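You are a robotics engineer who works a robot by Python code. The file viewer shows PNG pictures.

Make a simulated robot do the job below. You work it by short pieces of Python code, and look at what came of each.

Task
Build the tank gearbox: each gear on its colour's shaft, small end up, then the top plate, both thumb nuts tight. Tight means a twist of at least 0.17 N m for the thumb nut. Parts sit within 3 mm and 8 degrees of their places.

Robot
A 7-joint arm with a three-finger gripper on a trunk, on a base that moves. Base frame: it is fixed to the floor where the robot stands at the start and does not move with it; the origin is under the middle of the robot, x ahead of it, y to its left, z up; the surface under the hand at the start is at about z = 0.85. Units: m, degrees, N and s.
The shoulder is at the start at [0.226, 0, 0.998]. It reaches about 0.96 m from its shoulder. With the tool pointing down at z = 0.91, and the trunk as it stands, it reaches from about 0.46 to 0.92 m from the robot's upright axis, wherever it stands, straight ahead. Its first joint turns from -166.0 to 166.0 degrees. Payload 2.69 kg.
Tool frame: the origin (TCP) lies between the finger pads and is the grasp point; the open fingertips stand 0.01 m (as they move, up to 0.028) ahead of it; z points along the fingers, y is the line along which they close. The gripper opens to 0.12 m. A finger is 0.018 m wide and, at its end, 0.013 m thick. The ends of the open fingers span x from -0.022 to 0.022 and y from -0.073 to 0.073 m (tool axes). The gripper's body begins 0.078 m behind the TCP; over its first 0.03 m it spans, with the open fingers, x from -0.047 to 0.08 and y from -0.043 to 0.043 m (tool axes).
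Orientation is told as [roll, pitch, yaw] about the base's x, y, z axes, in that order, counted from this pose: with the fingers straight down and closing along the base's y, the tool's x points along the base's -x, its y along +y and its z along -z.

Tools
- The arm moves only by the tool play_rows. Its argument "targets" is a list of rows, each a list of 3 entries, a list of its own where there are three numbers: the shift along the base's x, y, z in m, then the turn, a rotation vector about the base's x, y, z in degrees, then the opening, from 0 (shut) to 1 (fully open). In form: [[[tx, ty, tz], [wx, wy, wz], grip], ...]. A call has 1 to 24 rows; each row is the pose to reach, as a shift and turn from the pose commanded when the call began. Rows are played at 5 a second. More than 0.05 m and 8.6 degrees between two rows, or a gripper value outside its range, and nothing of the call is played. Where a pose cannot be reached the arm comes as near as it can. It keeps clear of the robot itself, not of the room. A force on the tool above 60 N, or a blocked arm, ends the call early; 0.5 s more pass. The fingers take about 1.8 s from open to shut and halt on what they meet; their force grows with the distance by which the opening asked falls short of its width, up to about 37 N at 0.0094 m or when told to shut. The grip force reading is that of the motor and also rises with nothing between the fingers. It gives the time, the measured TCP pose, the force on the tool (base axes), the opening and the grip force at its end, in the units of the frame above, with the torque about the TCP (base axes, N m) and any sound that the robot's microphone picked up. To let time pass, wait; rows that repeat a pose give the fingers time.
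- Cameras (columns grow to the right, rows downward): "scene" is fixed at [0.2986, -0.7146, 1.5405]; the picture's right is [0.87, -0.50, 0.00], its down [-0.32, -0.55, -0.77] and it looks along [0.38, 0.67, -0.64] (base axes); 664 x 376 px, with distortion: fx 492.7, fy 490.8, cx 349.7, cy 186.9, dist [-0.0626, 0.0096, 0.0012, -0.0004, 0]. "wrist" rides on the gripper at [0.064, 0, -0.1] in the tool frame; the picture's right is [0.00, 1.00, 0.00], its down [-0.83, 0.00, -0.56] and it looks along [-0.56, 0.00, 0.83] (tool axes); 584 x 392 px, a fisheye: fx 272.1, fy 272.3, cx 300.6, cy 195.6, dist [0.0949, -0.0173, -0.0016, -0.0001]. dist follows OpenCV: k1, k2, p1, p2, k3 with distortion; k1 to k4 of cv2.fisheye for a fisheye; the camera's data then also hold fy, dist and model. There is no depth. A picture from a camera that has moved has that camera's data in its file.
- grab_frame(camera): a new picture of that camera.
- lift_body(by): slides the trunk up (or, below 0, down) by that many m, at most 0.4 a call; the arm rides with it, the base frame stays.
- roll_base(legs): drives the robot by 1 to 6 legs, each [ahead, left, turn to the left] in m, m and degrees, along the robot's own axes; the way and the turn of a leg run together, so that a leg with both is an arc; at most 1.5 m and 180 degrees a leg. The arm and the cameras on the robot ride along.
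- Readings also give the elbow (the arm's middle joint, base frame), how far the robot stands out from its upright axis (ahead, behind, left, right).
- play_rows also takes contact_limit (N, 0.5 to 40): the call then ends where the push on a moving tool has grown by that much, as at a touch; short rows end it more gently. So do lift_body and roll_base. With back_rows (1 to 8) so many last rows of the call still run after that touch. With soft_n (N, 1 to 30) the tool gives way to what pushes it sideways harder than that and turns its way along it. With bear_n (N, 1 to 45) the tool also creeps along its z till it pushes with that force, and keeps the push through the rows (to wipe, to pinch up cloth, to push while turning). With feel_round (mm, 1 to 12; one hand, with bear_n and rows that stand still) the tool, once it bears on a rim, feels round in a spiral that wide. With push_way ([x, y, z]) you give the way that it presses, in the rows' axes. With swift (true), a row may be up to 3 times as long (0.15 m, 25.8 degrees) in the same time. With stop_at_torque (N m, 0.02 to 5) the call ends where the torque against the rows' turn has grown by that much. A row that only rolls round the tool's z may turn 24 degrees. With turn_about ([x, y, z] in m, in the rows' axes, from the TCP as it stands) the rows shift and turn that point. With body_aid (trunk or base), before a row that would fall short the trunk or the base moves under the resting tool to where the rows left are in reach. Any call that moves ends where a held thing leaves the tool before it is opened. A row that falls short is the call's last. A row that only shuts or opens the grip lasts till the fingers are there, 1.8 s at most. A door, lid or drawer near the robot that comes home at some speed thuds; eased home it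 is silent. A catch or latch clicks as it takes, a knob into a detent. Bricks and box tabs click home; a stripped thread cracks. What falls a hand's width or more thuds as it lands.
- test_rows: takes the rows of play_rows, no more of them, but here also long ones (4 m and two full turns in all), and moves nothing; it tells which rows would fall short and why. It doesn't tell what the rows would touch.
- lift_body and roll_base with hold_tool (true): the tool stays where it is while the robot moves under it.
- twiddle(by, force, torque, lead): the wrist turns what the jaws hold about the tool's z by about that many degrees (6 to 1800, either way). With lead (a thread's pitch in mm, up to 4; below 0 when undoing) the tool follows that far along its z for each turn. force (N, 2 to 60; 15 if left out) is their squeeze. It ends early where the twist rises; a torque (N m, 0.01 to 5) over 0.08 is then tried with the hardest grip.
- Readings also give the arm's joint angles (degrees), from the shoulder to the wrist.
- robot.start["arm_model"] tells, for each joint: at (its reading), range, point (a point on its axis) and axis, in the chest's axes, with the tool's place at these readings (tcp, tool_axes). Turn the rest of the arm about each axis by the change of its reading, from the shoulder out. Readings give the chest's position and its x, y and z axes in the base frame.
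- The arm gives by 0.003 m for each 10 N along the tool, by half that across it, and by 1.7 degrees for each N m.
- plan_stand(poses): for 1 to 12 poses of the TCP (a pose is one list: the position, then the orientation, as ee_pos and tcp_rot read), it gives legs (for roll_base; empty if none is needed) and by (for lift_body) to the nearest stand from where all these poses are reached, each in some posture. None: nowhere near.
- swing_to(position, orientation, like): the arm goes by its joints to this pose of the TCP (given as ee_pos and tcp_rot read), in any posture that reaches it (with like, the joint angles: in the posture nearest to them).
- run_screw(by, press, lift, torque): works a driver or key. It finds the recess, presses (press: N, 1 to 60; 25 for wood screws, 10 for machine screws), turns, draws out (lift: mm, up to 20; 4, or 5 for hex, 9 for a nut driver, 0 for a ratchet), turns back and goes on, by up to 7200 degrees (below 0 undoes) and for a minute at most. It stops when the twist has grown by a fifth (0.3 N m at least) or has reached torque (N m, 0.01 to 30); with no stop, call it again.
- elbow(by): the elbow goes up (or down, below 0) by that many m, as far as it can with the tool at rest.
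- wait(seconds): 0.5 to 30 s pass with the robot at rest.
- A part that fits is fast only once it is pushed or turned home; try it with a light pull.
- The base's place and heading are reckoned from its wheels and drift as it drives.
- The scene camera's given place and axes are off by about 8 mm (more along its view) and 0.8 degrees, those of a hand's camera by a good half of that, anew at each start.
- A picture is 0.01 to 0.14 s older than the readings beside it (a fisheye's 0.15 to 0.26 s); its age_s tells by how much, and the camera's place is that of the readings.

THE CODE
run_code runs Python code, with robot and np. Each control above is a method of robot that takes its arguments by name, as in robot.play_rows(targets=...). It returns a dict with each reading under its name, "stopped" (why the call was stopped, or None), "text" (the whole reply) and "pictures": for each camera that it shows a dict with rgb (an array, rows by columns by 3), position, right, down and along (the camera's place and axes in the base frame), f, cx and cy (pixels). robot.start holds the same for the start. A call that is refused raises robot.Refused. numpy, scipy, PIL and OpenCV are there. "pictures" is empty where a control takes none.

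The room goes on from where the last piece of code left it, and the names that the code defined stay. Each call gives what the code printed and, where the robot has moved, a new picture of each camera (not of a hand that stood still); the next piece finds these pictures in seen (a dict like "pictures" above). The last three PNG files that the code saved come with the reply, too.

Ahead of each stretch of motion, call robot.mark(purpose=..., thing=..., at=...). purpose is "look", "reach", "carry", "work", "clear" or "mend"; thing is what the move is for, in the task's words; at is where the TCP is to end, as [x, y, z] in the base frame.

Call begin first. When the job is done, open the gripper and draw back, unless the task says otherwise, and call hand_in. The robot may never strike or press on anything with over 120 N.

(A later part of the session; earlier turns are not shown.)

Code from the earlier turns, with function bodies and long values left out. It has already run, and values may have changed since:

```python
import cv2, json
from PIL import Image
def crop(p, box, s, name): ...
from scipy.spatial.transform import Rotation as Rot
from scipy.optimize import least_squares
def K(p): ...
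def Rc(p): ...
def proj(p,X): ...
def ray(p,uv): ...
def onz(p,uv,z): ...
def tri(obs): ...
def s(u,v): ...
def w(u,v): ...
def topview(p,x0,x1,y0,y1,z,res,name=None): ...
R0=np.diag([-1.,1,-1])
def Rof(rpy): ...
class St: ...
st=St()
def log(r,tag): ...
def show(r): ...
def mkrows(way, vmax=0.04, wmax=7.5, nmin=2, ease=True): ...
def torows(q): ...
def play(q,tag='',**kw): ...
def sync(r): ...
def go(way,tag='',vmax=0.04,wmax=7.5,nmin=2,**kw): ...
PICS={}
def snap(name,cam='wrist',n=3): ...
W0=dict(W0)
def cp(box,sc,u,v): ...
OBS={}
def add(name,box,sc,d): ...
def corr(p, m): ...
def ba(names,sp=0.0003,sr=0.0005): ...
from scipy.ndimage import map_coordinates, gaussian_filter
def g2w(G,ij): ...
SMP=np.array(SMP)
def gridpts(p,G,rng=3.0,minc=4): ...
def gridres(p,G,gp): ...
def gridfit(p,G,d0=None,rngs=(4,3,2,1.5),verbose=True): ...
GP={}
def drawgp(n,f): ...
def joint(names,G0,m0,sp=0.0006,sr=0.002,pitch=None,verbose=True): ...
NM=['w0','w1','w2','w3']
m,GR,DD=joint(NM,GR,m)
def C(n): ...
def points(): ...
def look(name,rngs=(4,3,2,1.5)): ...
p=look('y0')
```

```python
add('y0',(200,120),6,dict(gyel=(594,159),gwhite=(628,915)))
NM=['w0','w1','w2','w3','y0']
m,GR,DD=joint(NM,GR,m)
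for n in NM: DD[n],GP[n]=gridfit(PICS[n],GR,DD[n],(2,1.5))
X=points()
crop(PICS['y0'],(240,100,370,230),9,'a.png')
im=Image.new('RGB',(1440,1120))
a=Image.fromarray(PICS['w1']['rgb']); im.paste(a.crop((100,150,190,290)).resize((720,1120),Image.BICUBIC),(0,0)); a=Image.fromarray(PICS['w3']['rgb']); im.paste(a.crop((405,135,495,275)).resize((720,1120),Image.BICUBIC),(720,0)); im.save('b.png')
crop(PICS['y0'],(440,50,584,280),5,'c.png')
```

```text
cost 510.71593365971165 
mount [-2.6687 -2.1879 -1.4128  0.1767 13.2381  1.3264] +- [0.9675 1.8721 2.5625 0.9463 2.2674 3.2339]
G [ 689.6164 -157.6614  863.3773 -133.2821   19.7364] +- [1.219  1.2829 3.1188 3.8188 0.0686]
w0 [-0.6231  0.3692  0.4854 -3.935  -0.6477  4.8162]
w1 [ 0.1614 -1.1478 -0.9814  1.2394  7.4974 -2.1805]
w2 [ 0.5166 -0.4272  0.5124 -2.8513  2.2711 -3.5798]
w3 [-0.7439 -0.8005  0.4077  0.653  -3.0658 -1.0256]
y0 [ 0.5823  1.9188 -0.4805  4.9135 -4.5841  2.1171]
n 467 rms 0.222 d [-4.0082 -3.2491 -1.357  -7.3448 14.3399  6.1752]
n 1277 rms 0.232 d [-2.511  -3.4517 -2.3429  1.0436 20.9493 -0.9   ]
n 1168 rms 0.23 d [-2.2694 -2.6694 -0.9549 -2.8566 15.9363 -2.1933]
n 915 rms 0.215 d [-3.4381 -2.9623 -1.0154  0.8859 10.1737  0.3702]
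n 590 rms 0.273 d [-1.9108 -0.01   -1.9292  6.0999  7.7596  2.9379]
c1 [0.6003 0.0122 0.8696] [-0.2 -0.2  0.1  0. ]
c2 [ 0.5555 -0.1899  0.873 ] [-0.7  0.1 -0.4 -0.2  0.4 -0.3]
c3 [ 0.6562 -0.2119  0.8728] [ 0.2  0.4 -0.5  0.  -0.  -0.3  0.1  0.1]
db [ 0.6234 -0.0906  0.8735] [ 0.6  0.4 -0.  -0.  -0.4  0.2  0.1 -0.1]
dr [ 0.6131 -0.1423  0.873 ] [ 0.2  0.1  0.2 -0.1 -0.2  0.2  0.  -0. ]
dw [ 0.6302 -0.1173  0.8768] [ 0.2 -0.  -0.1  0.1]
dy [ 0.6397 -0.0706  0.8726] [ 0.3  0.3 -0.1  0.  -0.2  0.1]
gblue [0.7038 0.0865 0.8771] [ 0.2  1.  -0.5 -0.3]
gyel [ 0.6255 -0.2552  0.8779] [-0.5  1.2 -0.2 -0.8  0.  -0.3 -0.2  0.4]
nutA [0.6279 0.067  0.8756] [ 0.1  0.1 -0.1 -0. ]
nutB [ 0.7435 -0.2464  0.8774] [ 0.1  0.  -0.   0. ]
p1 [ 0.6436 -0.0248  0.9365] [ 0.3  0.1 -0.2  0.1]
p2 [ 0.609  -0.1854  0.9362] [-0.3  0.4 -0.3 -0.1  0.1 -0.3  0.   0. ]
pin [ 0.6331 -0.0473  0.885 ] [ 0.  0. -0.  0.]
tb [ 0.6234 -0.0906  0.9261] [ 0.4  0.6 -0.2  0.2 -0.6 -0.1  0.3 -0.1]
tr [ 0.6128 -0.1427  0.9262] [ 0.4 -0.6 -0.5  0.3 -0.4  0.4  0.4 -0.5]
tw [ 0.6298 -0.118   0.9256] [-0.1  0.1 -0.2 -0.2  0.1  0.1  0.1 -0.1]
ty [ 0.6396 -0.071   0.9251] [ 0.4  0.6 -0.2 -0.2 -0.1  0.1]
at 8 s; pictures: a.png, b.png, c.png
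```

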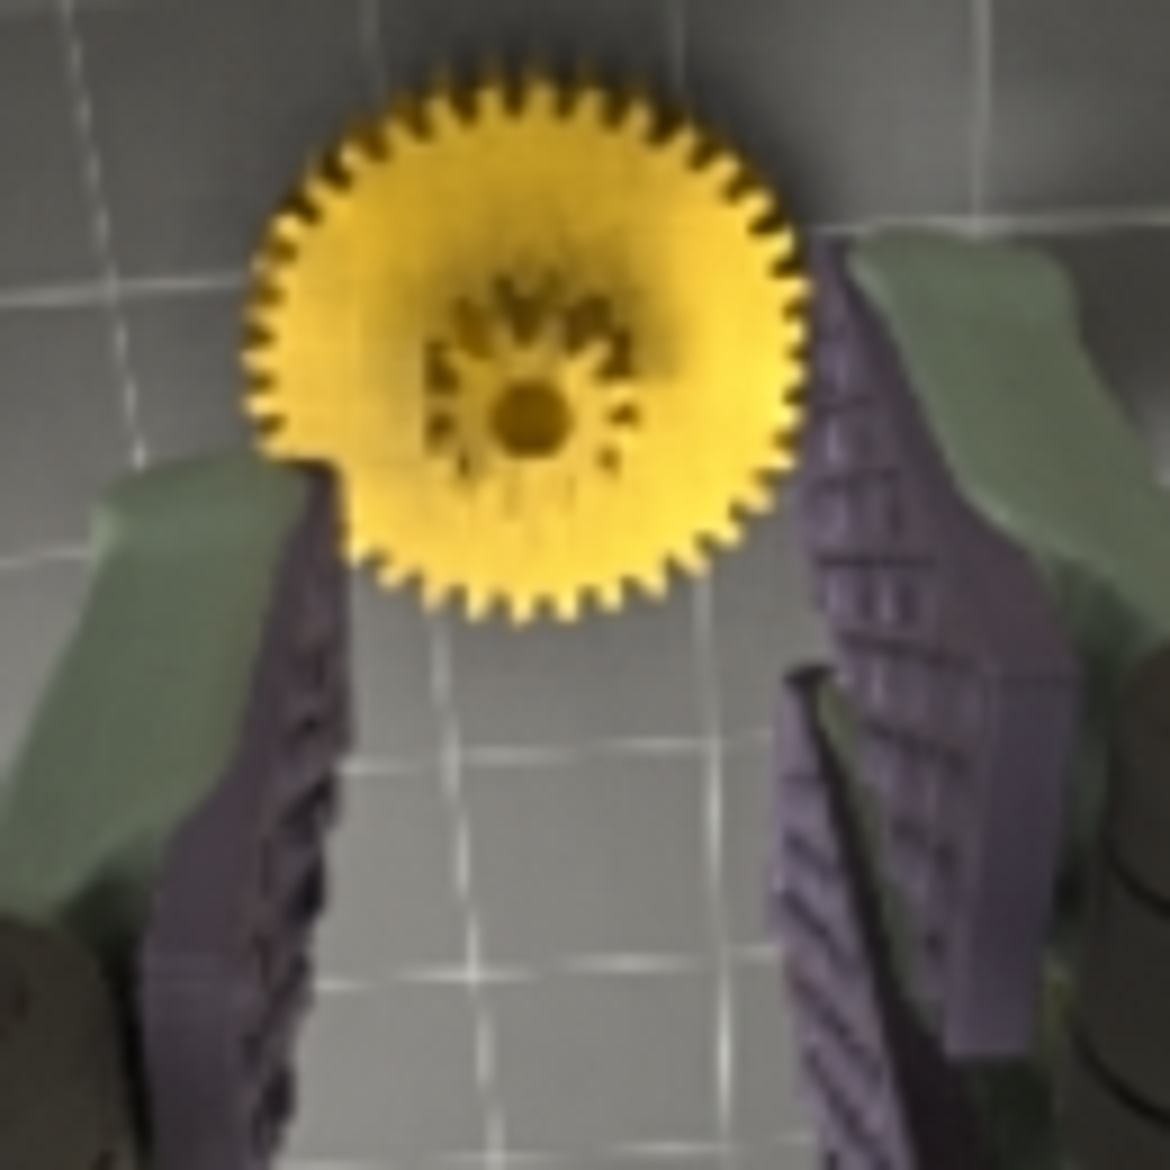

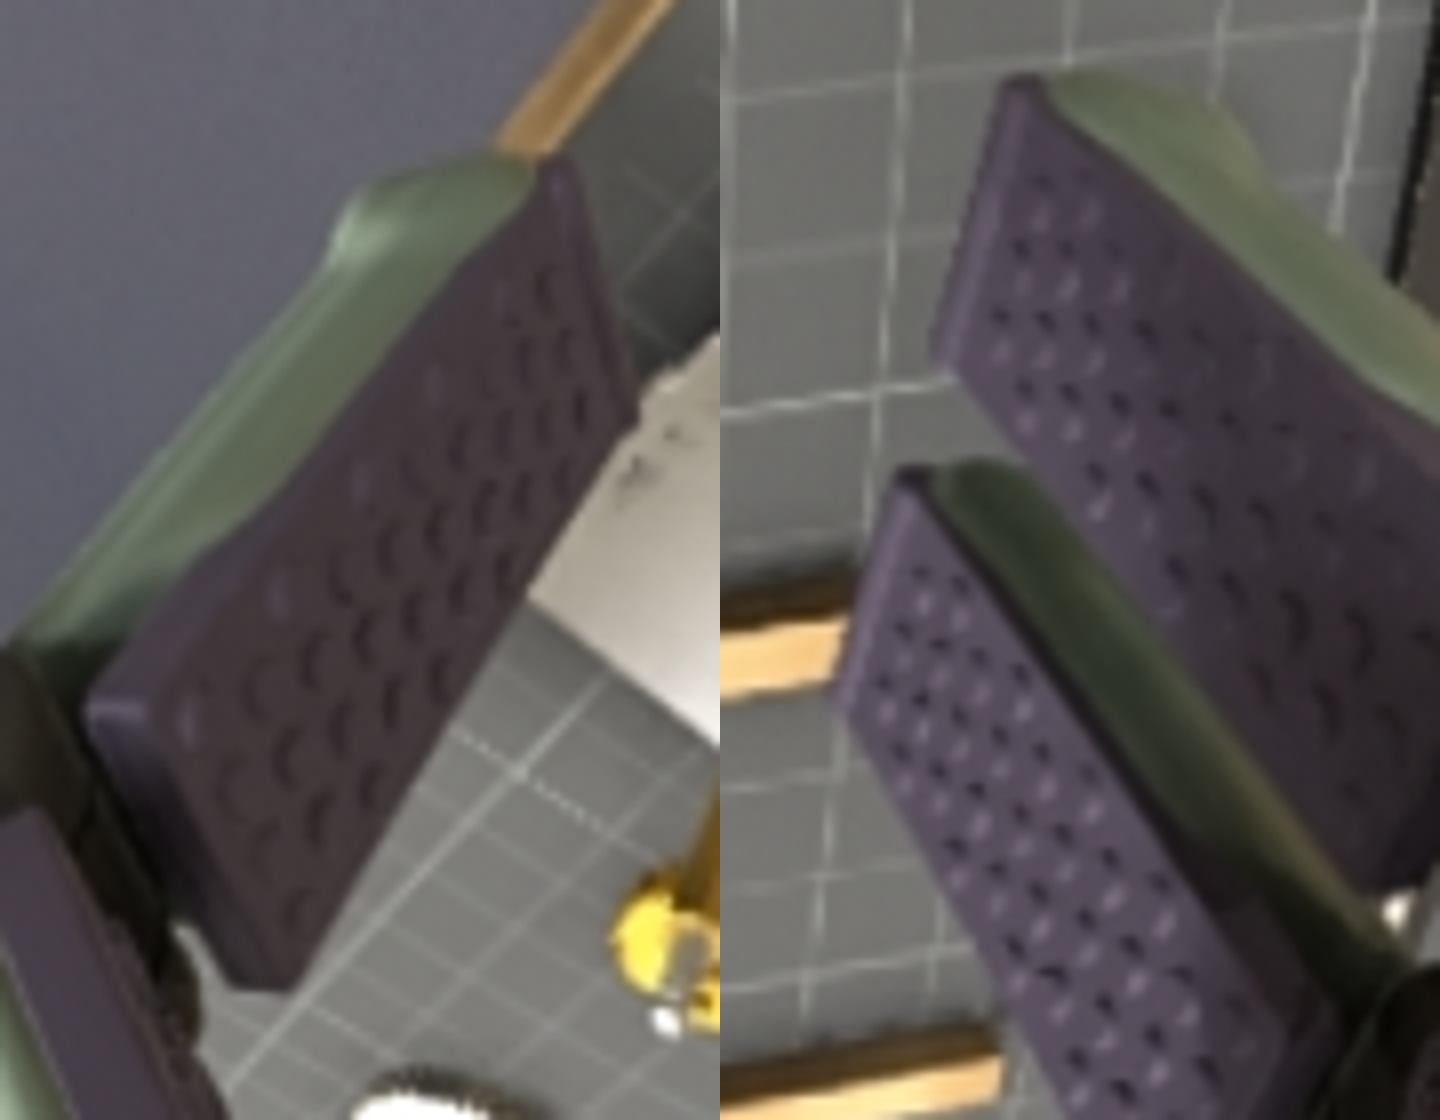

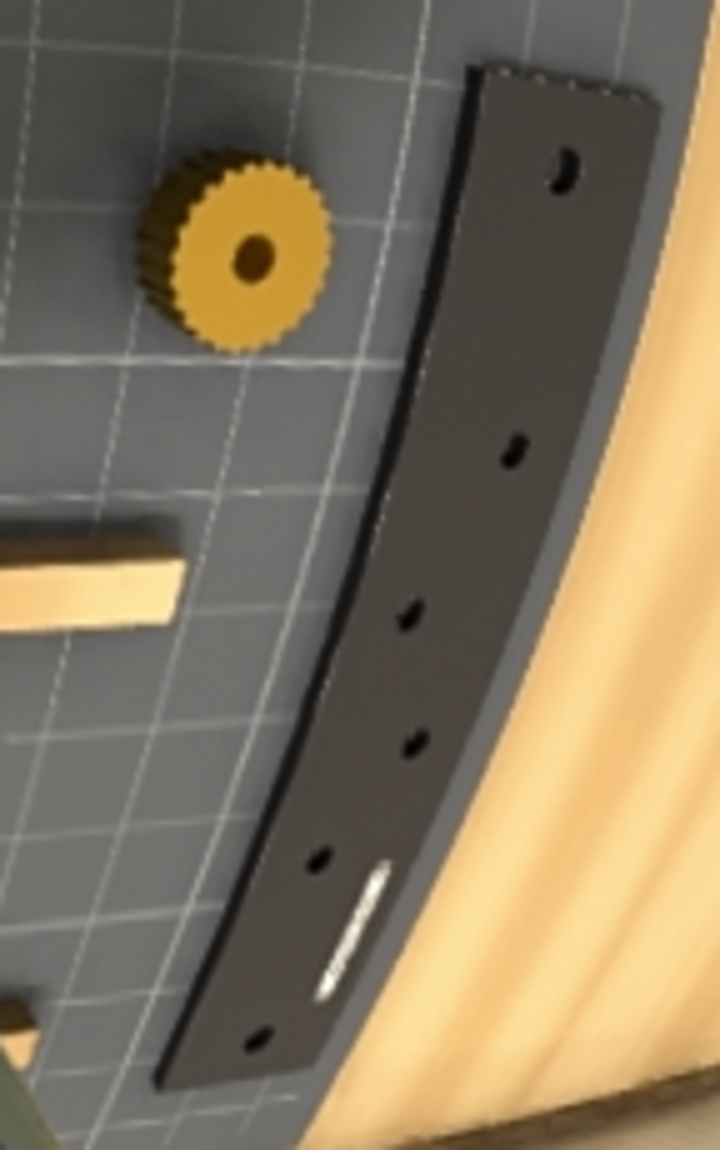

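```python
RM0=np.array([[0,1,0],[-0.8315,0,-0.5556],[-0.5556,0,0.8315]]); TM0=np.array([0.064,0,-0.1])
def mount(x): return TM0+x[:3], Rot.from_rotvec(x[3:6]).as_matrix().T@RM0
def handeye(names,src,verbose=True):
    cams={n:C(n) for n in names}; g0=GR[:3].copy()
    def pose(n):
        p=PICS[n]
        if src=='cmd': return p['cmd']
        if src=='tcp': return p['tcp'],p['rot']
        if src=='cam':
            Rt=Rc(p).T@RM0; return p['position']-Rt@TM0,Rot.from_matrix(Rt@R0).as_euler('xyz',degrees=True)
    def res(x,raw=False):
        t,Rm=mount(x); Rw=Rot.from_rotvec(x[9:12]).as_matrix(); out=[]
        for n in names:
            P,e=pose(n); Rt=Rof(e).as_matrix()@R0
            cpos=g0+x[6:9]+Rw@(cams[n]['position']-g0)*(1+x[12]); cR=Rc(cams[n])@Rw.T
            Rtrue=cR.T@Rm; Ptrue=cpos-Rtrue@t
            out.append(np.r_[Ptrue-P,Rot.from_matrix(Rtrue@Rt.T).as_rotvec()])
        out=np.array(out)
        if raw: return out
        return np.r_[(out[:,:3]/0.0007).ravel(),(out[:,3:]/0.003).ravel(),x[:3]/0.003,x[3:6]/0.008,x[9:11]/0.002]
    s=least_squares(res,np.zeros(13),x_scale=1e-3)
    if verbose: print(src,'cost',s.cost,s.x*1000); print(res(s.x,True)*1000)
    return s.x
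for src in ['cmd','tcp','cam']: hx=handeye(NM,src)
# fingers
def toolcam(x):
    t,Rm=mount(x); q=dict(W0); q['position']=t; q['right'],q['down'],q['along']=Rm; return q
FP=[((0.009,-0.060,'zo'),cp((100,150),8,566,155)),((-0.009,-0.060,'zo'),cp((100,150),8,640,420)),
    ((0.022,0.060,'zo'),cp((405,135),8,1000-720,78)),((0.004,0.060,'zo'),cp((405,135),8,930-720,362)),((-0.004,0.060,'zo'),cp((405,135),8,893-720,468)),((-0.022,0.060,'zo'),cp((405,135),8,833-720,695)),
    ((0.009,-0.0124,'zc'),cp((240,100),9,338,465)),((-0.009,-0.0124,'zc'),cp((240,100),9,352,740)),((0.022,0.0124,'zc'),cp((240,100),9,806,240)),((-0.004,0.0124,'zc'),cp((240,100),9,785,675)),((-0.022,0.0124,'zc'),cp((240,100),9,770,910))]
for x in (np.zeros(6),hx[:6]):
    q=toolcam(x)
    for (a,b,z),uv in FP:
        z={'zo':0.010,'zc':0.028}[z]
        print((a,b,z),np.round(uv,1),np.round(proj(q,[a,b,z])[0]-uv,1),onz(q,uv,z)*1000)
```

```text
cmd cost 32.04686545312909 [ 0.4587 -3.0565 -0.041  -0.538  11.701  -1.0021 -1.0269 -4.1202  0.7685 -3.2732  1.8567 -5.0626  3.3459]
[[-0.2796 -0.6471 -0.3694  3.4582 -4.6032 -5.0034]
 [ 0.7981  0.7409  0.6838  1.7786 -1.7243  8.2269]
 [ 0.2315  0.1108 -0.7083 -2.1476 -3.2484  5.9616]
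 [-0.2519  1.7745 -0.7022  3.2466  2.2372  0.0021]
 [-0.498  -1.9791  1.0961  4.9712  3.2573 -7.9602]]
tcp cost 24.00200510605215 [ 1.1478 -2.5347 -0.0044 -1.5826 13.7289 -0.9322  0.8486 -2.6375 -0.474  -1.6272  0.9455 -1.1826  4.8473]
[[ 0.0979 -0.4205 -0.6165  3.3916 -4.4545 -2.192 ]
 [-0.0943  0.851   0.311   4.2582 -1.9939  7.5526]
 [ 0.3407 -0.3042 -0.2789 -1.6749  0.9624  3.5403]
 [ 0.0914  1.8742 -0.5492  0.8867  2.6143 -2.4101]
 [-0.4357 -2.0006  1.1336  3.846   1.1708 -5.1452]]
cam cost 24.191748655464384 [ 2.9818 -0.9962 -0.0139 -1.911  13.1786 -0.9346  1.956  -0.6941 -1.0251 -2.5344  1.1327  1.7112  5.8594]
[[ 0.3345 -0.9459 -0.0252  2.4329 -4.2305 -3.5789]
 [-0.2967  1.7072 -0.052   3.8149 -2.0726  6.0155]
 [ 0.5834 -0.0446 -0.511  -3.3338 -0.5511  4.282 ]
 [-0.7615  0.911  -0.6991  0.674   1.9968 -1.03  ]
 [ 0.1403 -1.6276  1.2873  5.8045  1.7918 -4.4987]]
(0.009, -0.06, 0.01) [170.3 168.9] [ 4.  -5.7] [  5.9699 -62.9039  10.    ]
(-0.009, -0.06, 0.01) [179.6 202.1] [ 3.  -7.3] [-13.536  -62.8843  10.    ]
(0.022, 0.06, 0.01) [439.6 144.3] [-6.6 -6.5] [18.9593 64.1634 10.    ]
(0.004, 0.06, 0.01) [430.8 179.8] [-6.2 -7.4] [-0.1065 64.4722 10.    ]
(-0.004, 0.06, 0.01) [426.2 193.1] [-5.3 -6.6] [-7.9471 63.9878 10.    ]
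(-0.022, 0.06, 0.01) [418.7 221.4] [-5.8 -6.4] [-26.492   64.6157  10.    ]
(0.009, -0.0124, 0.028) [277.1 151.2] [-0.9 -5.6] [  5.8841 -12.0728  28.    ]
(-0.009, -0.0124, 0.028) [278.7 181.8] [-1.  -5.4] [-12.4192 -12.0273  28.    ]
(0.022, 0.0124, 0.028) [329.1 126.2] [-3. -5.] [19.4205 14.0023 28.    ]
(-0.004, 0.0124, 0.028) [326.8 174.6] [-2.9 -6.4] [-7.8747 14.1321 28.    ]
(-0.022, 0.0124, 0.028) [325.1 200.7] [-2.7 -4.4] [-25.0239  14.0709  28.    ]
(0.009, -0.06, 0.01) [170.3 168.9] [ 3.5 -1. ] [  8.5159 -61.9864  10.    ]
(-0.009, -0.06, 0.01) [179.6 202.1] [ 2.4 -3.1] [-10.924  -61.8309  10.    ]
(0.022, 0.06, 0.01) [439.6 144.3] [-9.7 -0.6] [21.9391 65.1423 10.    ]
(0.004, 0.06, 0.01) [430.8 179.8] [-9.5 -2.4] [ 2.7171 65.6332 10.    ]
(-0.004, 0.06, 0.01) [426.2 193.1] [-8.6 -2. ] [-5.1927 65.2154 10.    ]
(-0.022, 0.06, 0.01) [418.7 221.4] [-9.2 -2.5] [-23.9081  66.0254  10.    ]
(0.009, -0.0124, 0.028) [277.1 151.2] [-2.2 -0.8] [  8.5269 -11.2615  28.    ]
(-0.009, -0.0124, 0.028) [278.7 181.8] [-2.5 -1.3] [ -9.7984 -11.0707  28.    ]
(0.022, 0.0124, 0.028) [329.1 126.2] [-4.7  0.3] [22.1893 14.7338 28.    ]
(-0.004, 0.0124, 0.028) [326.8 174.6] [-4.8 -2. ] [-5.1891 15.092  28.    ]
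(-0.022, 0.0124, 0.028) [325.1 200.7] [-4.8 -0.6] [-22.4027  15.1738  28.    ]
at 8 s; pictures: none, as the robot has not moved
```

```python
def intr(p,k):
    q=dict(p); q['f']=p['f']*(1+k[0]); q['fy']=p['fy']*(1+k[0]+k[1]); q['cx']=p['cx']+k[2]*272; q['cy']=p['cy']+k[3]*272; q['dist']=np.array(p['dist'])+np.array([k[4],k[5],0,0]); return q
def fitintr(names,use):
    N=len(names); use=np.array(use,float)
    def res(x):
        k=x[:8]*use; out=[x[:8]/0.05]
        for i,n in enumerate(names):
            gp=GP[n].copy(); gp[:,1]*=1+k[6]; gp[:,0]+=k[7]*gp[:,1]
            out.append(gridres(intr(corr(PICS[n],x[8+6*i:14+6*i]),k),GR,gp)/0.25)
        return np.concatenate(out)
    s=least_squares(res,np.r_[np.zeros(8),np.concatenate([DD[n] for n in names])],x_scale=1e-3)
    sd=np.sqrt(np.diag(np.linalg.inv(s.jac.T@s.jac)))
    print('cost',s.cost,'k',s.x[:8]*1000,'+-',sd[:8]*1000); print(s.x[8:].reshape(-1,6)*1000)
    return s.x
fitintr(NM,[0]*8); fitintr(NM,[0,0,0,0,0,0,1,0]); fitintr(NM,[1,1,1,1,0,0,0,0]); xx=fitintr(NM,[1]*8)
import itertools
def drawres(n,f):
    im=cv2.resize(PICS[n]['rgb'],None,fx=2,fy=2,interpolation=cv2.INTER_CUBIC); e=gridres(C(n),GR,GP[n])
    for a,ee in zip(GP[n],e): cv2.line(im,(int(a[2]*2+1),int(a[3]*2+1)),(int(a[2]*2+1+ee*a[4]*20),int(a[3]*2+1+ee*a[5]*20)),(255,0,0),1)
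    Image.fromarray(im).save(f)
drawres('y0','a.png')
```

```text
cost 1873.3075724818013 k [0. 0. 0. 0. 0. 0. 0. 0.] +- [50. 50. 50. 50. 50. 50. 50. 50.]
[[-4.0941 -2.8083 -1.1146 -6.2286 14.2891  6.2536]
 [-2.6352 -3.4029 -2.378   1.2345 21.1448 -0.715 ]
 [-2.1614 -2.6624 -0.8888 -2.8219 15.5646 -2.1984]
 [-3.3985 -3.0071 -1.0079  0.7636 10.1188  0.3038]
 [-2.0228 -0.1571 -1.8954  5.6846  8.3337  3.3255]]
cost 1495.7743693497769 k [ 0.      0.      0.      0.      0.      0.      4.1494 -0.    ] +- [50.     50.     50.     50.     50.     50.      0.1513 50.    ]
[[-2.0748 -1.1393 -1.3069 -2.6827 12.1863  6.3434]
 [-1.1976 -3.4052 -3.3858  1.9905 17.66   -1.5926]
 [-2.0567 -2.6262 -1.76   -2.5948 14.6863 -3.49  ]
 [-3.5252 -3.4029 -1.2662 -1.7605 10.5977  0.2808]
 [-2.0523 -0.1659 -1.9067  3.5753  8.5638  3.3117]]
cost 1636.6659322533005 k [ 2.0048  2.6647 -8.3745  1.6763 -0.     -0.     -0.     -0.    ] +- [ 0.468   0.1972  0.6789  0.7337 50.     50.     50.     50.    ]
[[ -4.2915  -3.9389  -1.7091 -10.0748   6.2834   5.4095]
 [ -3.208   -4.1939  -3.3982  -2.877   14.3892  -0.3452]
 [ -2.911   -3.0267  -2.0121  -5.7568   9.3031  -2.3459]
 [ -4.0402  -3.6481  -1.9888  -3.187    3.9626   0.5141]
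 [ -2.5488  -0.542   -2.5306   2.2469   2.7897   3.076 ]]
cost 1448.6464760471683 k [ 18.9412   6.5588  -3.2087   0.8702 -10.7739  -0.13     4.4419   0.3758] +- [3.2021 1.3647 0.8165 0.748  2.0372 0.5925 0.2462 0.196 ]
[[ -2.0605  -6.0043  -8.2291 -14.3901   8.1608   5.7799]
 [ -1.2948  -6.6103  -9.1943  -9.141   14.6313  -1.1085]
 [ -2.1584  -5.5078  -6.8276 -14.0857  11.5085  -3.236 ]
 [ -3.657   -6.0997  -5.9285 -13.3796   7.6331   0.4644]
 [ -2.1878  -2.1397  -5.431   -7.8269   5.8224   3.2734]]
at 8 s; pictures: a.png
```

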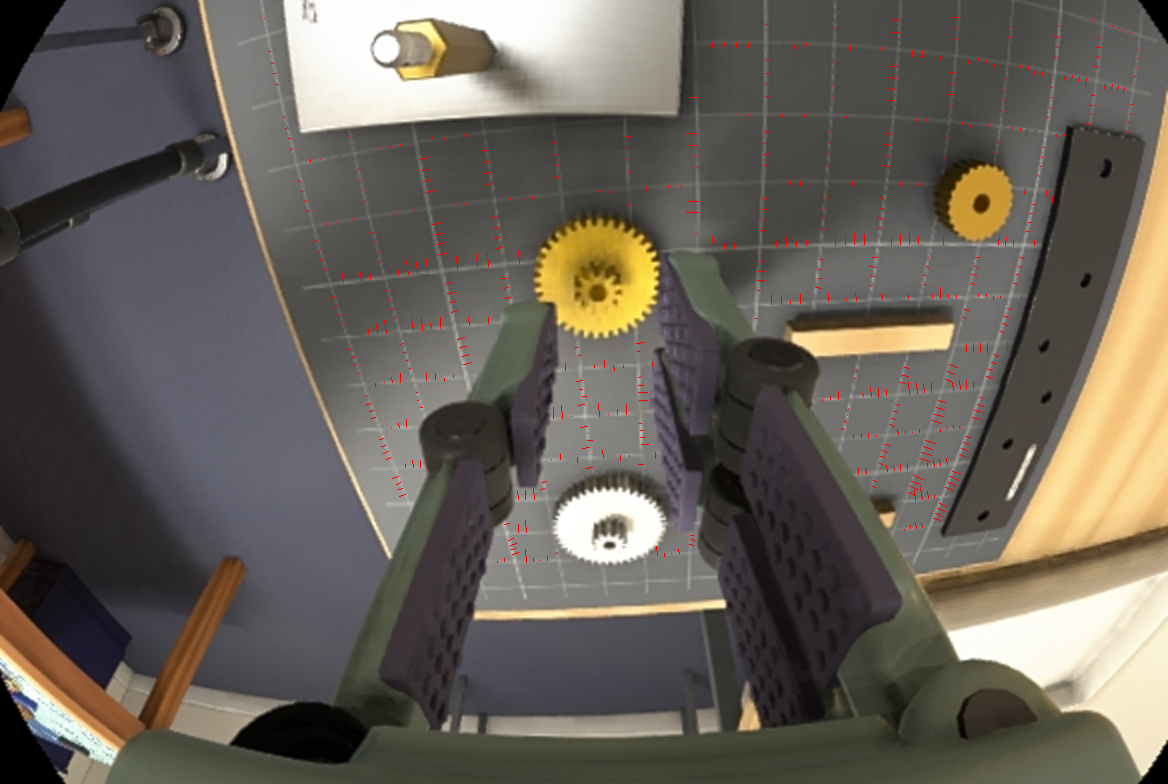

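```python
LI=np.arange(-7,8); LJ=np.arange(-12,15)
GR=np.r_[GR[:5],0,np.zeros(len(LI)+len(LJ))]
def g2w(G,ij):
    ij=np.atleast_2d(ij); c,s=np.cos(G[3]),np.sin(G[3])
    a=G[4]*ij[:,0]+np.interp(ij[:,0],LI,G[6:6+len(LI)]); b=G[4]*(1+G[5])*ij[:,1]+np.interp(ij[:,1],LJ,G[6+len(LI):])
    return np.c_[G[0]+c*a-s*b,G[1]+s*a+c*b,np.full(len(ij),G[2])]
def joint(names,G0,m0,sp=0.001,sr=0.004,verbose=True,pitch=(0.02,0.0001)):
    N=len(names); ng=len(G0)
    def res(x):
        m=x[:6]; G=x[6:6+ng]; d=x[6+ng:].reshape(-1,6)
        out=[m[:3]/0.003,m[3:]/0.008,(d[:,:3]/sp).ravel(),(d[:,3:]/sr).ravel(),G[6:]/0.0002,[G[5]/0.01,(G[4]-pitch[0])/pitch[1]]]
        for i,n in enumerate(names): out.append(gridres(corr(PICS[n],m+d[i]),G,GP[n])/0.3)
        return np.concatenate(out)
    s=least_squares(res,np.r_[m0,G0,np.concatenate([DD[n]-m0 for n in names])],x_scale=1e-3)
    sd=np.sqrt(np.diag(np.linalg.inv(s.jac.T@s.jac))); D=s.x[6+ng:].reshape(-1,6)
    if verbose:
        print('cost',s.cost,'\nmount',s.x[:6]*1000,'+-',sd[:6]*1000); print('G',s.x[6:12]*1000,'+-',sd[6:12]*1000); print(np.round(s.x[12:6+ng]*1000,2))
        for n,d in zip(names,D): print(n,d*1000)
    return s.x[:6],s.x[6:6+ng],{n:s.x[:6]+d for n,d in zip(names,D)}
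m,GR,DD=joint(NM,GR,m,verbose=False)
for n in NM: DD[n],GP[n]=gridfit(PICS[n],GR,DD[n],(2,1.5))
m,GR,DD=joint(NM,GR,m)
X=points()
for src in ['cmd','tcp']: hx=handeye(NM,src)
xx=fitintr(NM,[1,1,1,1,0,0,0,0])
```

```text
n 471 rms 0.197 d [-1.6403  0.4333 -0.8557 -0.7132 10.272   7.0717]
n 1297 rms 0.114 d [-0.9889 -2.4629 -2.2848  1.4067 17.0572 -0.5447]
n 1212 rms 0.129 d [-1.1834 -1.3725 -0.3987 -2.2518 14.8713 -2.6034]
n 915 rms 0.145 d [-1.8649 -2.5548  0.162  -2.1894 11.0162  1.7214]
n 600 rms 0.141 d [-0.4585  0.9815 -0.1345  2.9113  8.5271  4.6949]
cost 504.9000639015042 
mount [-1.3404 -0.933  -0.6183 -0.1661 11.9271  1.7024] +- [1.0921 2.0431 2.6194 1.7647 3.34   4.6134]
G [ 691.0715 -160.1091  861.8483 -133.8729   19.8357    4.2004] +- [1.4178 1.7538 3.1508 5.386  0.0703 0.6912]
[ 0.22  0.02 -0.32  0.19  0.02 -0.18  0.18 -0.15 -0.14  0.21  0.03 -0.13  0.    0.11 -0.08  0.   -0.28 -0.09  0.16 -0.08  0.42  0.12 -0.08  0.24
  0.14  0.11 -0.19 -0.31  0.14 -0.08 -0.2  -0.18  0.05 -0.12 -0.37  0.29  0.02 -0.21  0.45  0.19 -0.14 -0.  ]
w0 [-0.7624  1.1351 -0.0529 -0.6761 -1.117   5.1326]
w1 [ 0.2653 -1.4    -1.6737  1.8695  5.008  -2.6504]
w2 [ 0.0549 -0.2958  0.2421 -1.9206  3.021  -4.6385]
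w3 [-0.5465 -1.5253  0.8604 -2.1368 -0.789  -0.209 ]
y0 [ 0.8398  1.9823  0.5554  2.8226 -3.1413  2.7909]
c1 [0.6014 0.0115 0.8684] [-0.2 -0.2  0.2  0. ]
c2 [ 0.5562 -0.1925  0.8718] [-0.6  0.1 -0.2 -0.2  0.2 -0.2]
c3 [ 0.6574 -0.2147  0.8714] [ 0.1  0.4 -0.4  0.   0.  -0.3  0.1  0.1]
db [ 0.6245 -0.0927  0.8716] [ 0.5  0.2 -0.1 -0.  -0.2  0.2  0.  -0.1]
dr [ 0.6141 -0.1447  0.8715] [ 0.1 -0.   0.2 -0.  -0.1  0.2 -0.1  0. ]
dw [ 0.6313 -0.1195  0.8751] [ 0.3 -0.1 -0.2  0.1]
dy [ 0.6409 -0.0724  0.8711] [ 0.2  0.1 -0.2  0.   0.  -0. ]
gblue [0.706  0.086  0.8751] [ 0.2  1.  -0.5 -0.4]
gyel [ 0.6266 -0.2581  0.8768] [-0.4  1.2 -0.1 -0.8 -0.  -0.3 -0.2  0.4]
nutA [0.6294 0.0666 0.8742] [ 0.   0.1 -0.1 -0. ]
nutB [ 0.7462 -0.2509  0.8746] [ 0.1  0.  -0.   0. ]
p1 [ 0.645  -0.0262  0.9351] [-0.2 -0.   0.1 -0. ]
p2 [ 0.6101 -0.1874  0.9358] [-0.4  0.3 -0.1 -0.1  0.3 -0.4 -0.1  0.2]
pin [ 0.6343 -0.0489  0.8834] [-0.2 -0.   0.1 -0.1]
tb [ 0.6246 -0.0925  0.925 ] [ 0.1  0.3 -0.4  0.2 -0.3 -0.2  0.3 -0.1]
tr [ 0.6139 -0.1448  0.9254] [ 0.2 -0.7 -0.5  0.3 -0.1  0.3  0.3 -0.4]
tw [ 0.631  -0.12    0.9246] [-0.4 -0.1 -0.4 -0.2  0.2 -0.   0.1 -0.1]
ty [ 0.6409 -0.0728  0.9239] [ 0.1  0.3 -0.4 -0.2  0.2 -0. ]
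cmd cost 26.529899577755213 [-0.2545 -4.3539 -0.0382  0.7179 13.09   -1.7413 -3.7937 -1.7802  3.1299 -1.376   0.3177 -2.467  -7.3793]
[[ 0.0134 -0.7229 -0.4205  2.0219 -0.8813 -6.2852]
 [ 0.5102  1.1453  1.1026  0.6643 -0.4123  7.24  ]
 [-0.0305 -0.2338 -0.3099 -0.9136 -2.8738  7.2323]
 [-0.2111  1.5355 -1.1737  0.706   1.4007  0.7999]
 [-0.2821 -1.7242  0.8016  2.0811  1.7588 -7.482 ]]
tcp cost 21.00849494242298 [ 0.421  -3.8349 -0.0194 -0.3275 15.0906 -1.6374 -1.9267 -0.317   1.9072  0.2715 -0.5898  1.3667 -5.8968]
[[ 0.3926 -0.4972 -0.6685  1.9496 -0.7322 -3.4699]
 [-0.3858  1.2567  0.7321  3.1401 -0.6863  6.5643]
 [ 0.0819 -0.6504  0.1189 -0.4471  1.3411  4.8143]
 [ 0.1351  1.6347 -1.0218 -1.6517  1.7623 -1.6183]
 [-0.2238 -1.7438  0.8393  0.9587 -0.3364 -4.6709]]
cost 641.0270661340927 k [ 2.5564 -0.5231 -3.5274  1.6547 -0.     -0.     -0.     -0.    ] +- [ 0.444   0.1885  0.6506  0.725  50.     50.     50.     50.    ]
[[-1.6238  0.5681 -1.0273 -1.3934  5.758   6.1272]
 [-1.2849 -2.2711 -3.0758  0.2029 14.0082 -0.6375]
 [-1.6792 -1.1594 -1.1223 -3.4755 12.7056 -2.4548]
 [-2.2721 -2.3659 -0.4046 -3.6234  9.054   1.8611]
 [-0.7972  1.1947 -0.5523  1.6065  6.8111  4.6086]]
at 8 s; pictures: none, as the robot has not moved
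```

```python
def fres(x):
    q=toolcam(x); out=[]
    for (a,b,z),uv in FP:
        out.append((proj(q,[a*(1+x[7]),b+np.sign(b)*x[6],{'zo':0.010+x[8],'zc':0.0278}[z]])[0]-uv)/0.7)
    return np.r_[np.concatenate(out),(x[:3]-np.array([0,-0.003,0]))/0.003,(x[3:6]-np.array([0,0.014,-0.0015]))/np.array([0.002,0.004,0.006]),(x[6]-0.0005)/0.0005,x[7]/0.02,x[8]/0.001]
s=least_squares(fres,np.zeros(9),x_scale=1e-3); print(s.x*1000,np.sqrt(np.diag(np.linalg.inv(s.jac.T@s.jac)))*1000,np.round(s.fun,1))
MT=s.x[:6].copy()
def truepose(n):
    t,Rm=mount(MT); c=C(n); Rt=Rc(c).T@Rm; P=c['position']-Rt@t
    e=Rot.from_matrix(Rt@R0).as_euler('xyz',degrees=True); e[2]+=360*np.round((PICS[n]['cmd'][1][2]-e[2])/360)
    return P,e,Rt
for n in NM:
    P,e,Rt=truepose(n); print(n,P,e,'err vs cmd',(P-PICS[n]['cmd'][0])*1000,e-PICS[n]['cmd'][1])
# gear model overlay
def circ(c,r,z,n=90):
    a=np.linspace(0,2*np.pi,n); return np.c_[c[0]+r*np.cos(a),c[1]+r*np.sin(a),np.full(n,z)]
def overlay(p,box,sc,curves,name,cols=None):
    im=np.array(Image.fromarray(p['rgb']).crop(box).resize(((box[2]-box[0])*sc,(box[3]-box[1])*sc),Image.BICUBIC))
    for i,c in enumerate(curves):
        uv=(proj(p,c)-np.array(box[:2])+.5)*sc-.5
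        col=cols[i] if cols else (255,0,255)
        if len(uv)==1: cv2.drawMarker(im,tuple(int(round(a)) for a in uv[0]),col,cv2.MARKER_CROSS,9,1)
        else: cv2.polylines(im,[np.round(uv*16).astype(np.int32)],False,col,1,cv2.LINE_AA,4)
    Image.fromarray(im).save(name)
ZM=GR[2]
del OBS[('w0','gyel')]
X['gyel'],e=tri([(C(n),OBS[(n,'gyel')]) for n in ['w2','w3','y0']]); print(X['gyel'],e,ZM)
g=X['gyel']
overlay(C('y0'),(255,95,345,180),12,[circ(g,0.0195,ZM+0.006),circ(g,0.0195,ZM),circ(g,0.007,g[2]),circ(g,0.0025,g[2])],'a.png')
overlay(C('w3'),(300,175,365,235),16,[circ(g,0.0195,ZM+0.006),circ(g,0.0195,ZM),circ(g,0.007,g[2]),circ(g,0.0025,g[2])],'b.png')
```

```text
[  0.2715  -2.7333   5.1987   0.3474  13.2521   0.3988   0.2109 -16.1506  -0.5424] [0.3652 0.5526 0.6855 1.974  3.7099 2.1269 0.188  8.4121 0.4259] [ 0.9  1.1 -0.  -0.6  0.6  0.4 -0.2 -0.9  0.6  0.1 -1.2  0.2 -0.3 -0.6 -0.7 -0.   0.7  0.1 -0.1 -1.4 -0.4  1.5  0.1  0.1  1.7  0.2 -0.2  0.3 -0.6
 -0.8 -0.5]
w0 [0.528  0.2284 1.1311] [ 0.1189 -0.0478 -0.1219] err vs cmd [1.5643 1.4891 4.8235] [ 0.1189 -0.0478 -0.1219]
w1 [0.6069 0.0228 1.0253] [  0.0296   0.086  -51.3468] err vs cmd [1.89   2.8021 5.3118] [0.0296 0.086  0.6532]
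w2 [ 0.6213 -0.0733  0.9885] [  0.109    0.0298 -84.3474] err vs cmd [1.3298 1.6789 3.4974] [0.109  0.0298 0.6526]
w3 [ 0.6245 -0.1716  0.9744] [  -0.1714    0.115  -107.716 ] err vs cmd [1.5109 3.4082 2.4035] [-0.1714  0.115   0.284 ]
y0 [ 0.6282 -0.2606  0.9259] [  -0.199     0.1964 -102.3906] err vs cmd [ 1.6629 -0.5905  3.9014] [-0.199   0.1964 -0.1906]
[ 0.6267 -0.2571  0.8787] [array([ 0.1, -0.1]), array([0.1, 0.1]), array([-0.3, -0. ])] 0.8618483330552571
at 8 s; pictures: a.png, b.png
```

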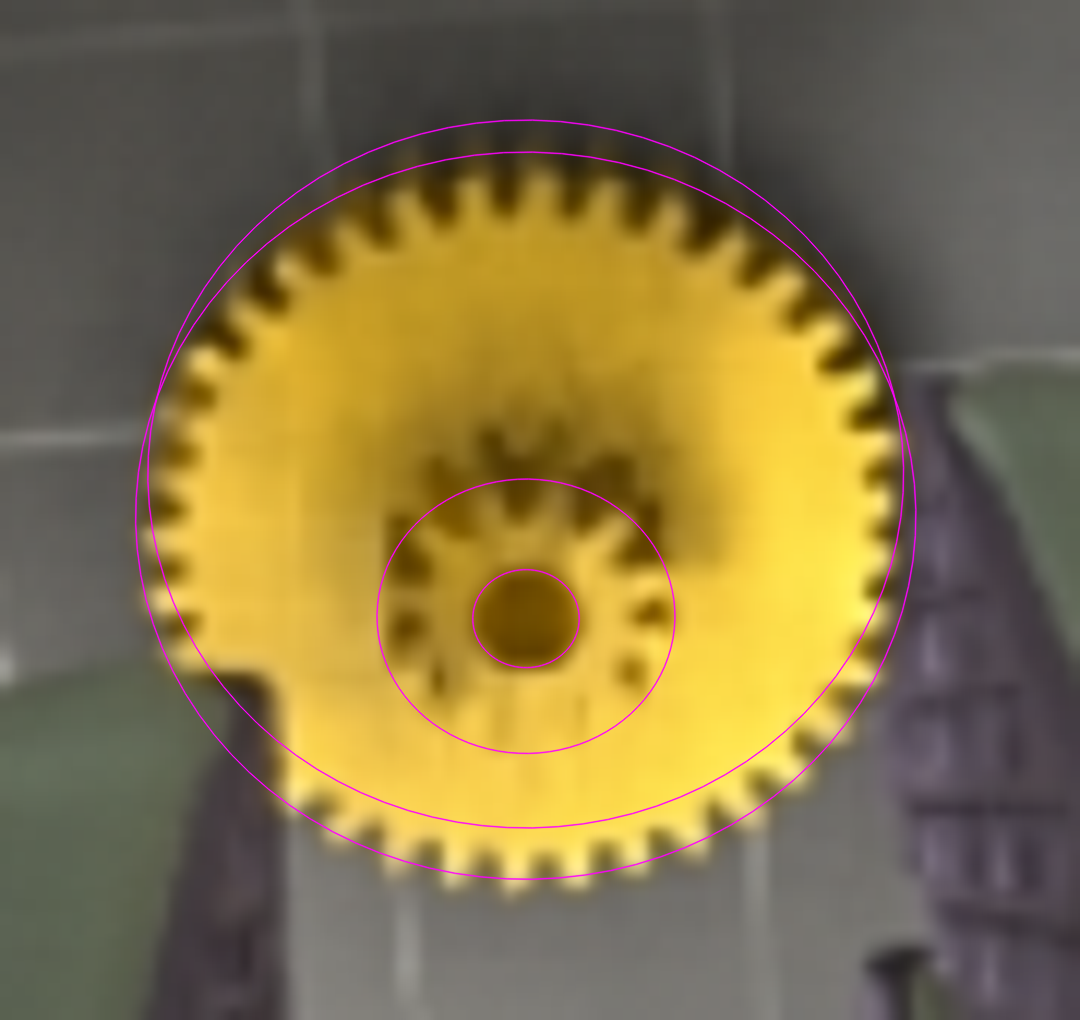

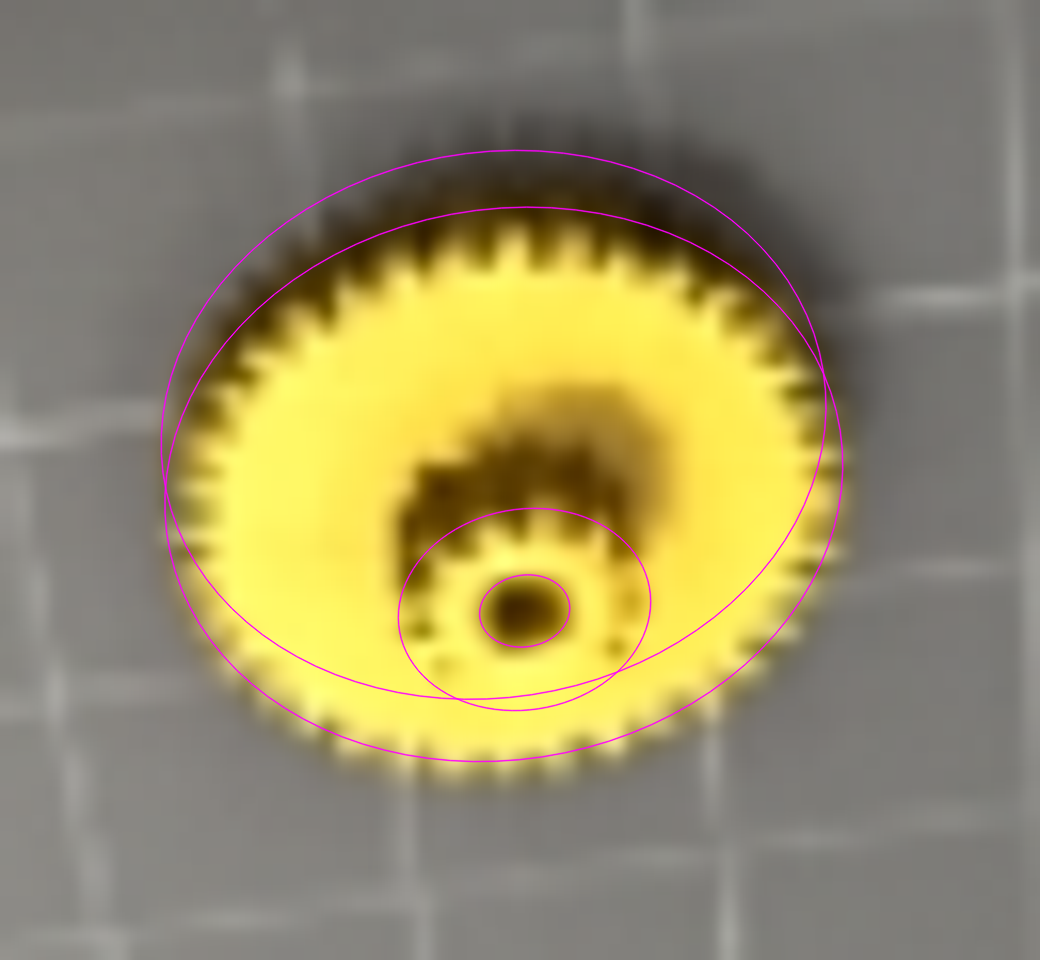

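```python
r=go([((0.6243,-0.2566,0.9050),-102.2,0.19),((0.6243,-0.2566,0.8962),-102.2,0.17)],'down yellow',vmax=0.008,contact_limit=3)
p=look('y1'); P,e,Rt=truepose('y1'); print(P,e,'tip',P+Rt@[0,0,0.0278],'gear',X['gyel'],'in tool',Rt.T@(X['gyel']-P))
overlay(p,(245,110,365,220),9,[circ(g,0.0195,ZM+0.008),circ(g,0.0065,g[2]),circ(g,0.0025,g[2])],'a.png')
```

```text
log 5 down yellow
{'t': 9.6, 'ee_pos': [0.6252, -0.2554, 0.8965], 'tcp_rot': [-0.1, 0.2, -102.2], 'contact_force': [0.2, -0.8, 1.6], 'moment': [-0.04, -0.04, 0.0], 'finger_gap': 0.0213, 'grip_force': 0.0, 'joint angles': [86.8, 100.8, -78.6, 105.4, -76.2, 97.9, -57.1], 'stopped': None}
y1 tcp [ 0.6252 -0.2554  0.8965] [  -0.1    0.2 -102.2] mount [ 0.0641 -0.0007 -0.0981] [ 0.0028  1.     -0.0004 -0.8309  0.0021 -0.5565 -0.5565  0.002   0.8309]
n 596 rms 0.135 d [-0.4936  1.9567 -1.7036  0.4528  8.4144  5.7334]
[ 0.6261 -0.2566  0.9023] [  -0.1355    0.146  -102.4449] tip [ 0.6261 -0.2566  0.8745] gear [ 0.6267 -0.2571  0.8787] in tool [-0.0004  0.0007  0.0237]
at 10 s; pictures: scene, wrist, a.png
```

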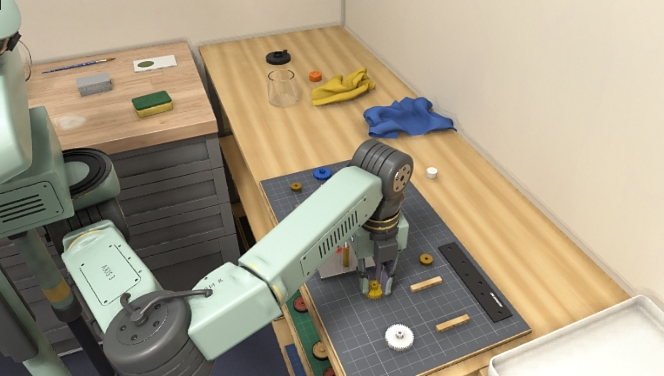

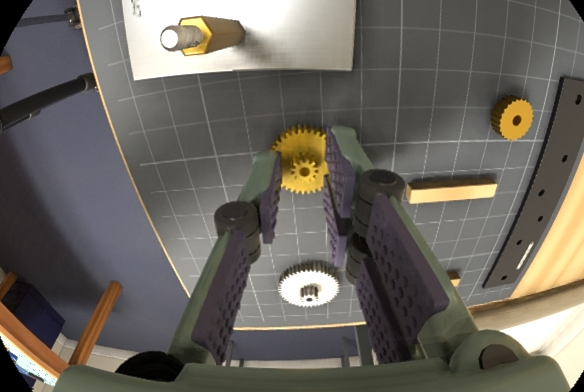

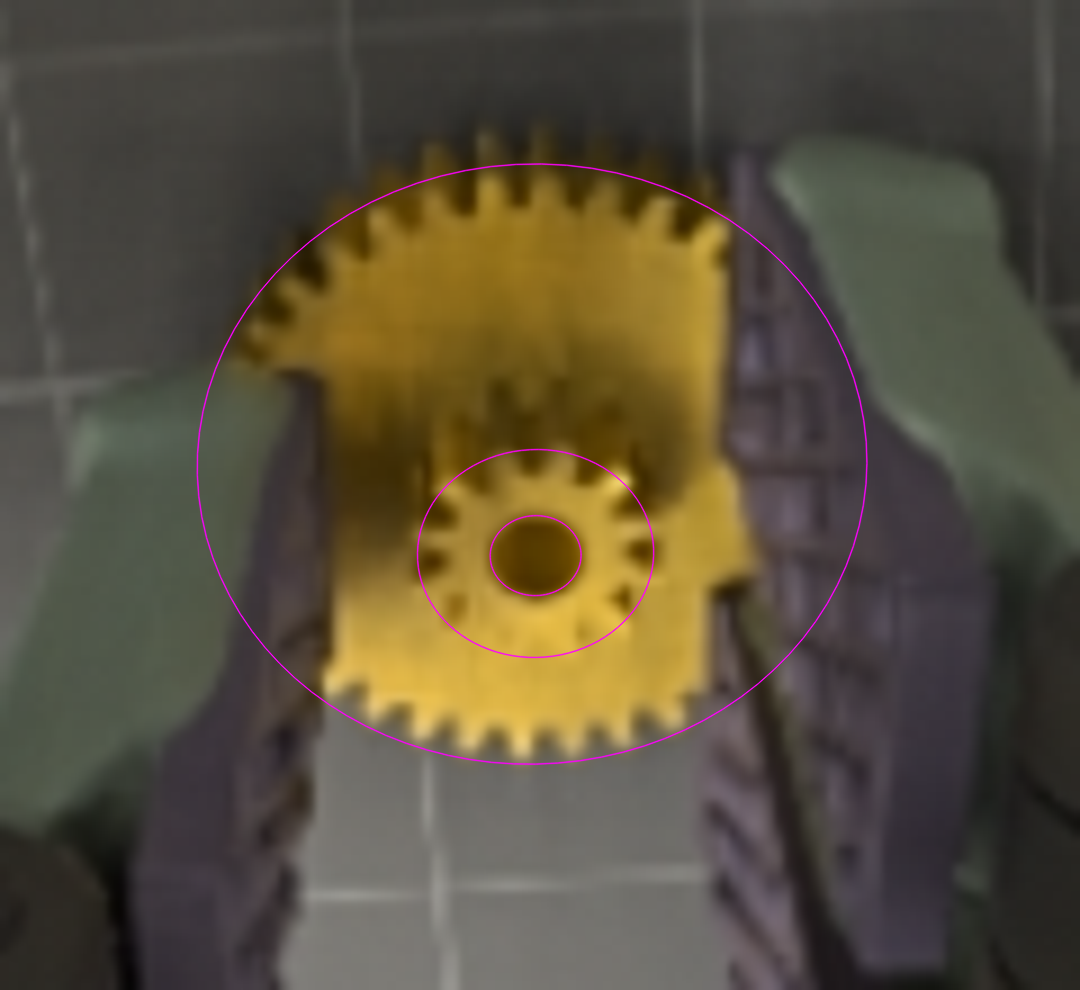

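```python
r=robot.wait(seconds=0.6); print(r['text'])
crop(snap('s_y1','scene'),(350,255,410,310),16,'a.png')
```

```text
t: 10.2
ee_pos: [0.6252, -0.2554, 0.8965]
tcp_rot: [0.0, 0.3, -102.1]
contact_force: [-0.5, 0.7, 1.7]
mean force: [-0.28, 0.18, 1.74]
moment: [-0.04, -0.01, 0.01]
finger_gap: 0.0213
grip_force: 0.0
joint angles: [86.8, 100.8, -78.6, 105.4, -76.2, 97.8, -57.1]
elbow: [0.2784, -0.3496, 1.0767]
trunk travel left (down, up): [-0.575, 0.038]
robot x, y, heading: [0.0002, -0.0007, -0.1]
stands out: [0.672, 0.306, 0.306, 0.417]
chest position: [0.1252, -0.0011, 0.9989]
chest axes: [[1.0, 0.0, 0.0001], [0.0, 1.0, -0.0001], [-0.0001, 0.0001, 1.0]]
at 10 s; pictures: scene, wrist, a.png
```

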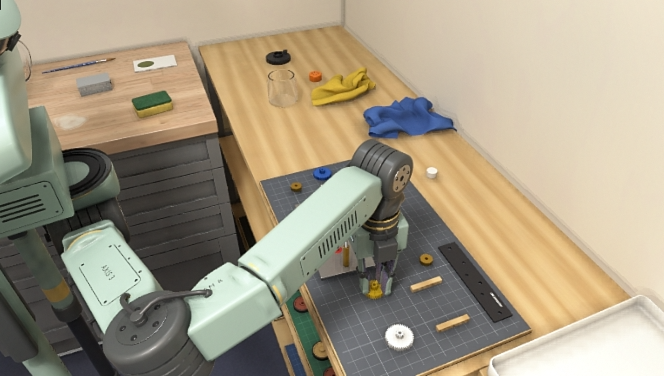

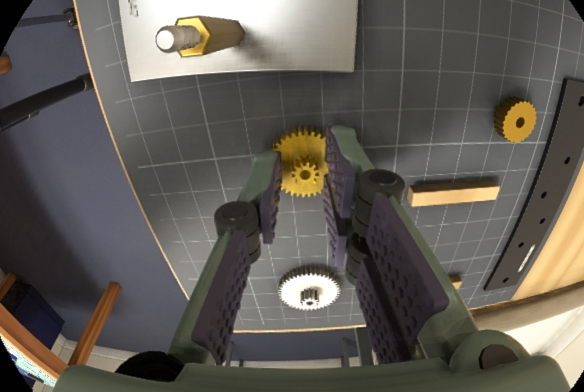

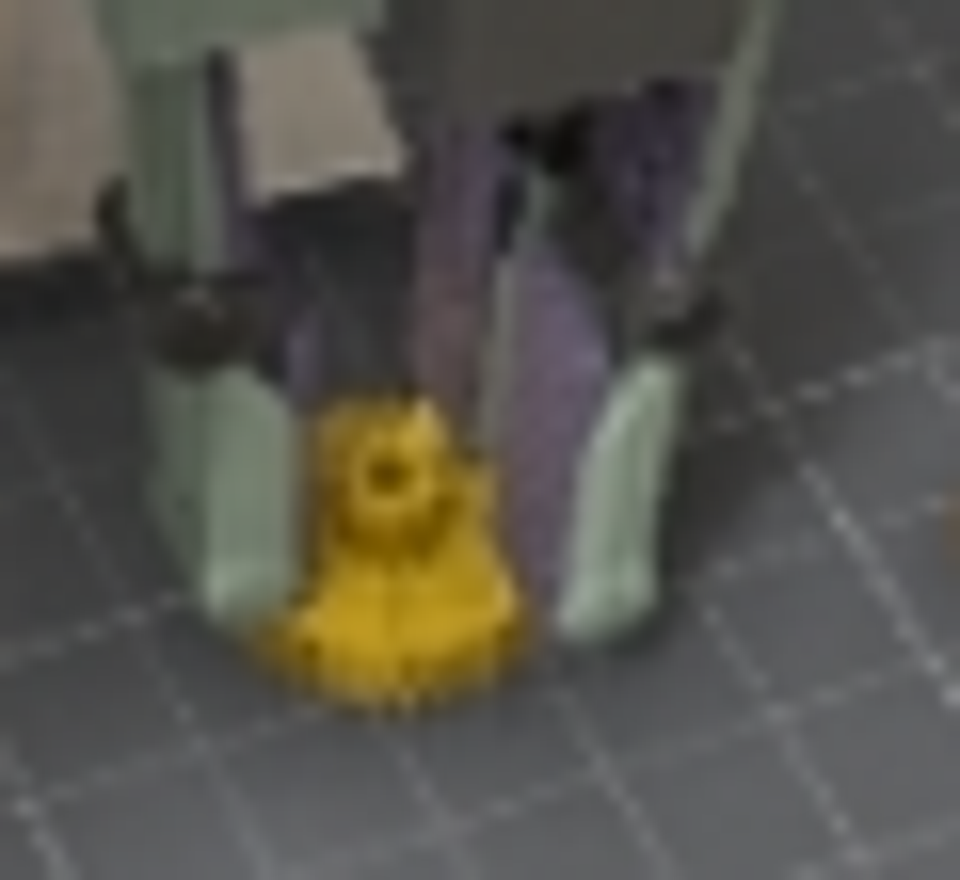

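```python
log(r,'wait'); p=look('y2'); P,e,Rt=truepose('y2'); print(P,e,'tip',P+Rt@[0,0,0.0278],'gear',X['gyel'],'in tool',Rt.T@(X['gyel']-P), 'wheel top',ZM+0.008)
overlay(p,(245,110,365,220),9,[circ(g,0.019,ZM+0.008),circ(g,0.0065,g[2]),circ(g,0.0025,g[2])],'a.png')
```

```text
y2 tcp [ 0.6252 -0.2554  0.8965] [   0.     0.3 -102.1] mount [ 0.0642 -0.0006 -0.0981] [ 0.0009  1.      0.0004 -0.83    0.001  -0.5577 -0.5577  0.0001  0.83  ]
n 587 rms 0.136 d [-0.7948  0.2293  0.7396  0.849   9.2042  5.6745]
[ 0.6259 -0.2565  0.8994] [  -0.0513    0.1828 -102.4273] tip [ 0.6259 -0.2564  0.8716] gear [ 0.6267 -0.2571  0.8787] in tool [-0.0005  0.001   0.0207] wheel top 0.8698483330552571
at 10 s; pictures: a.png
```

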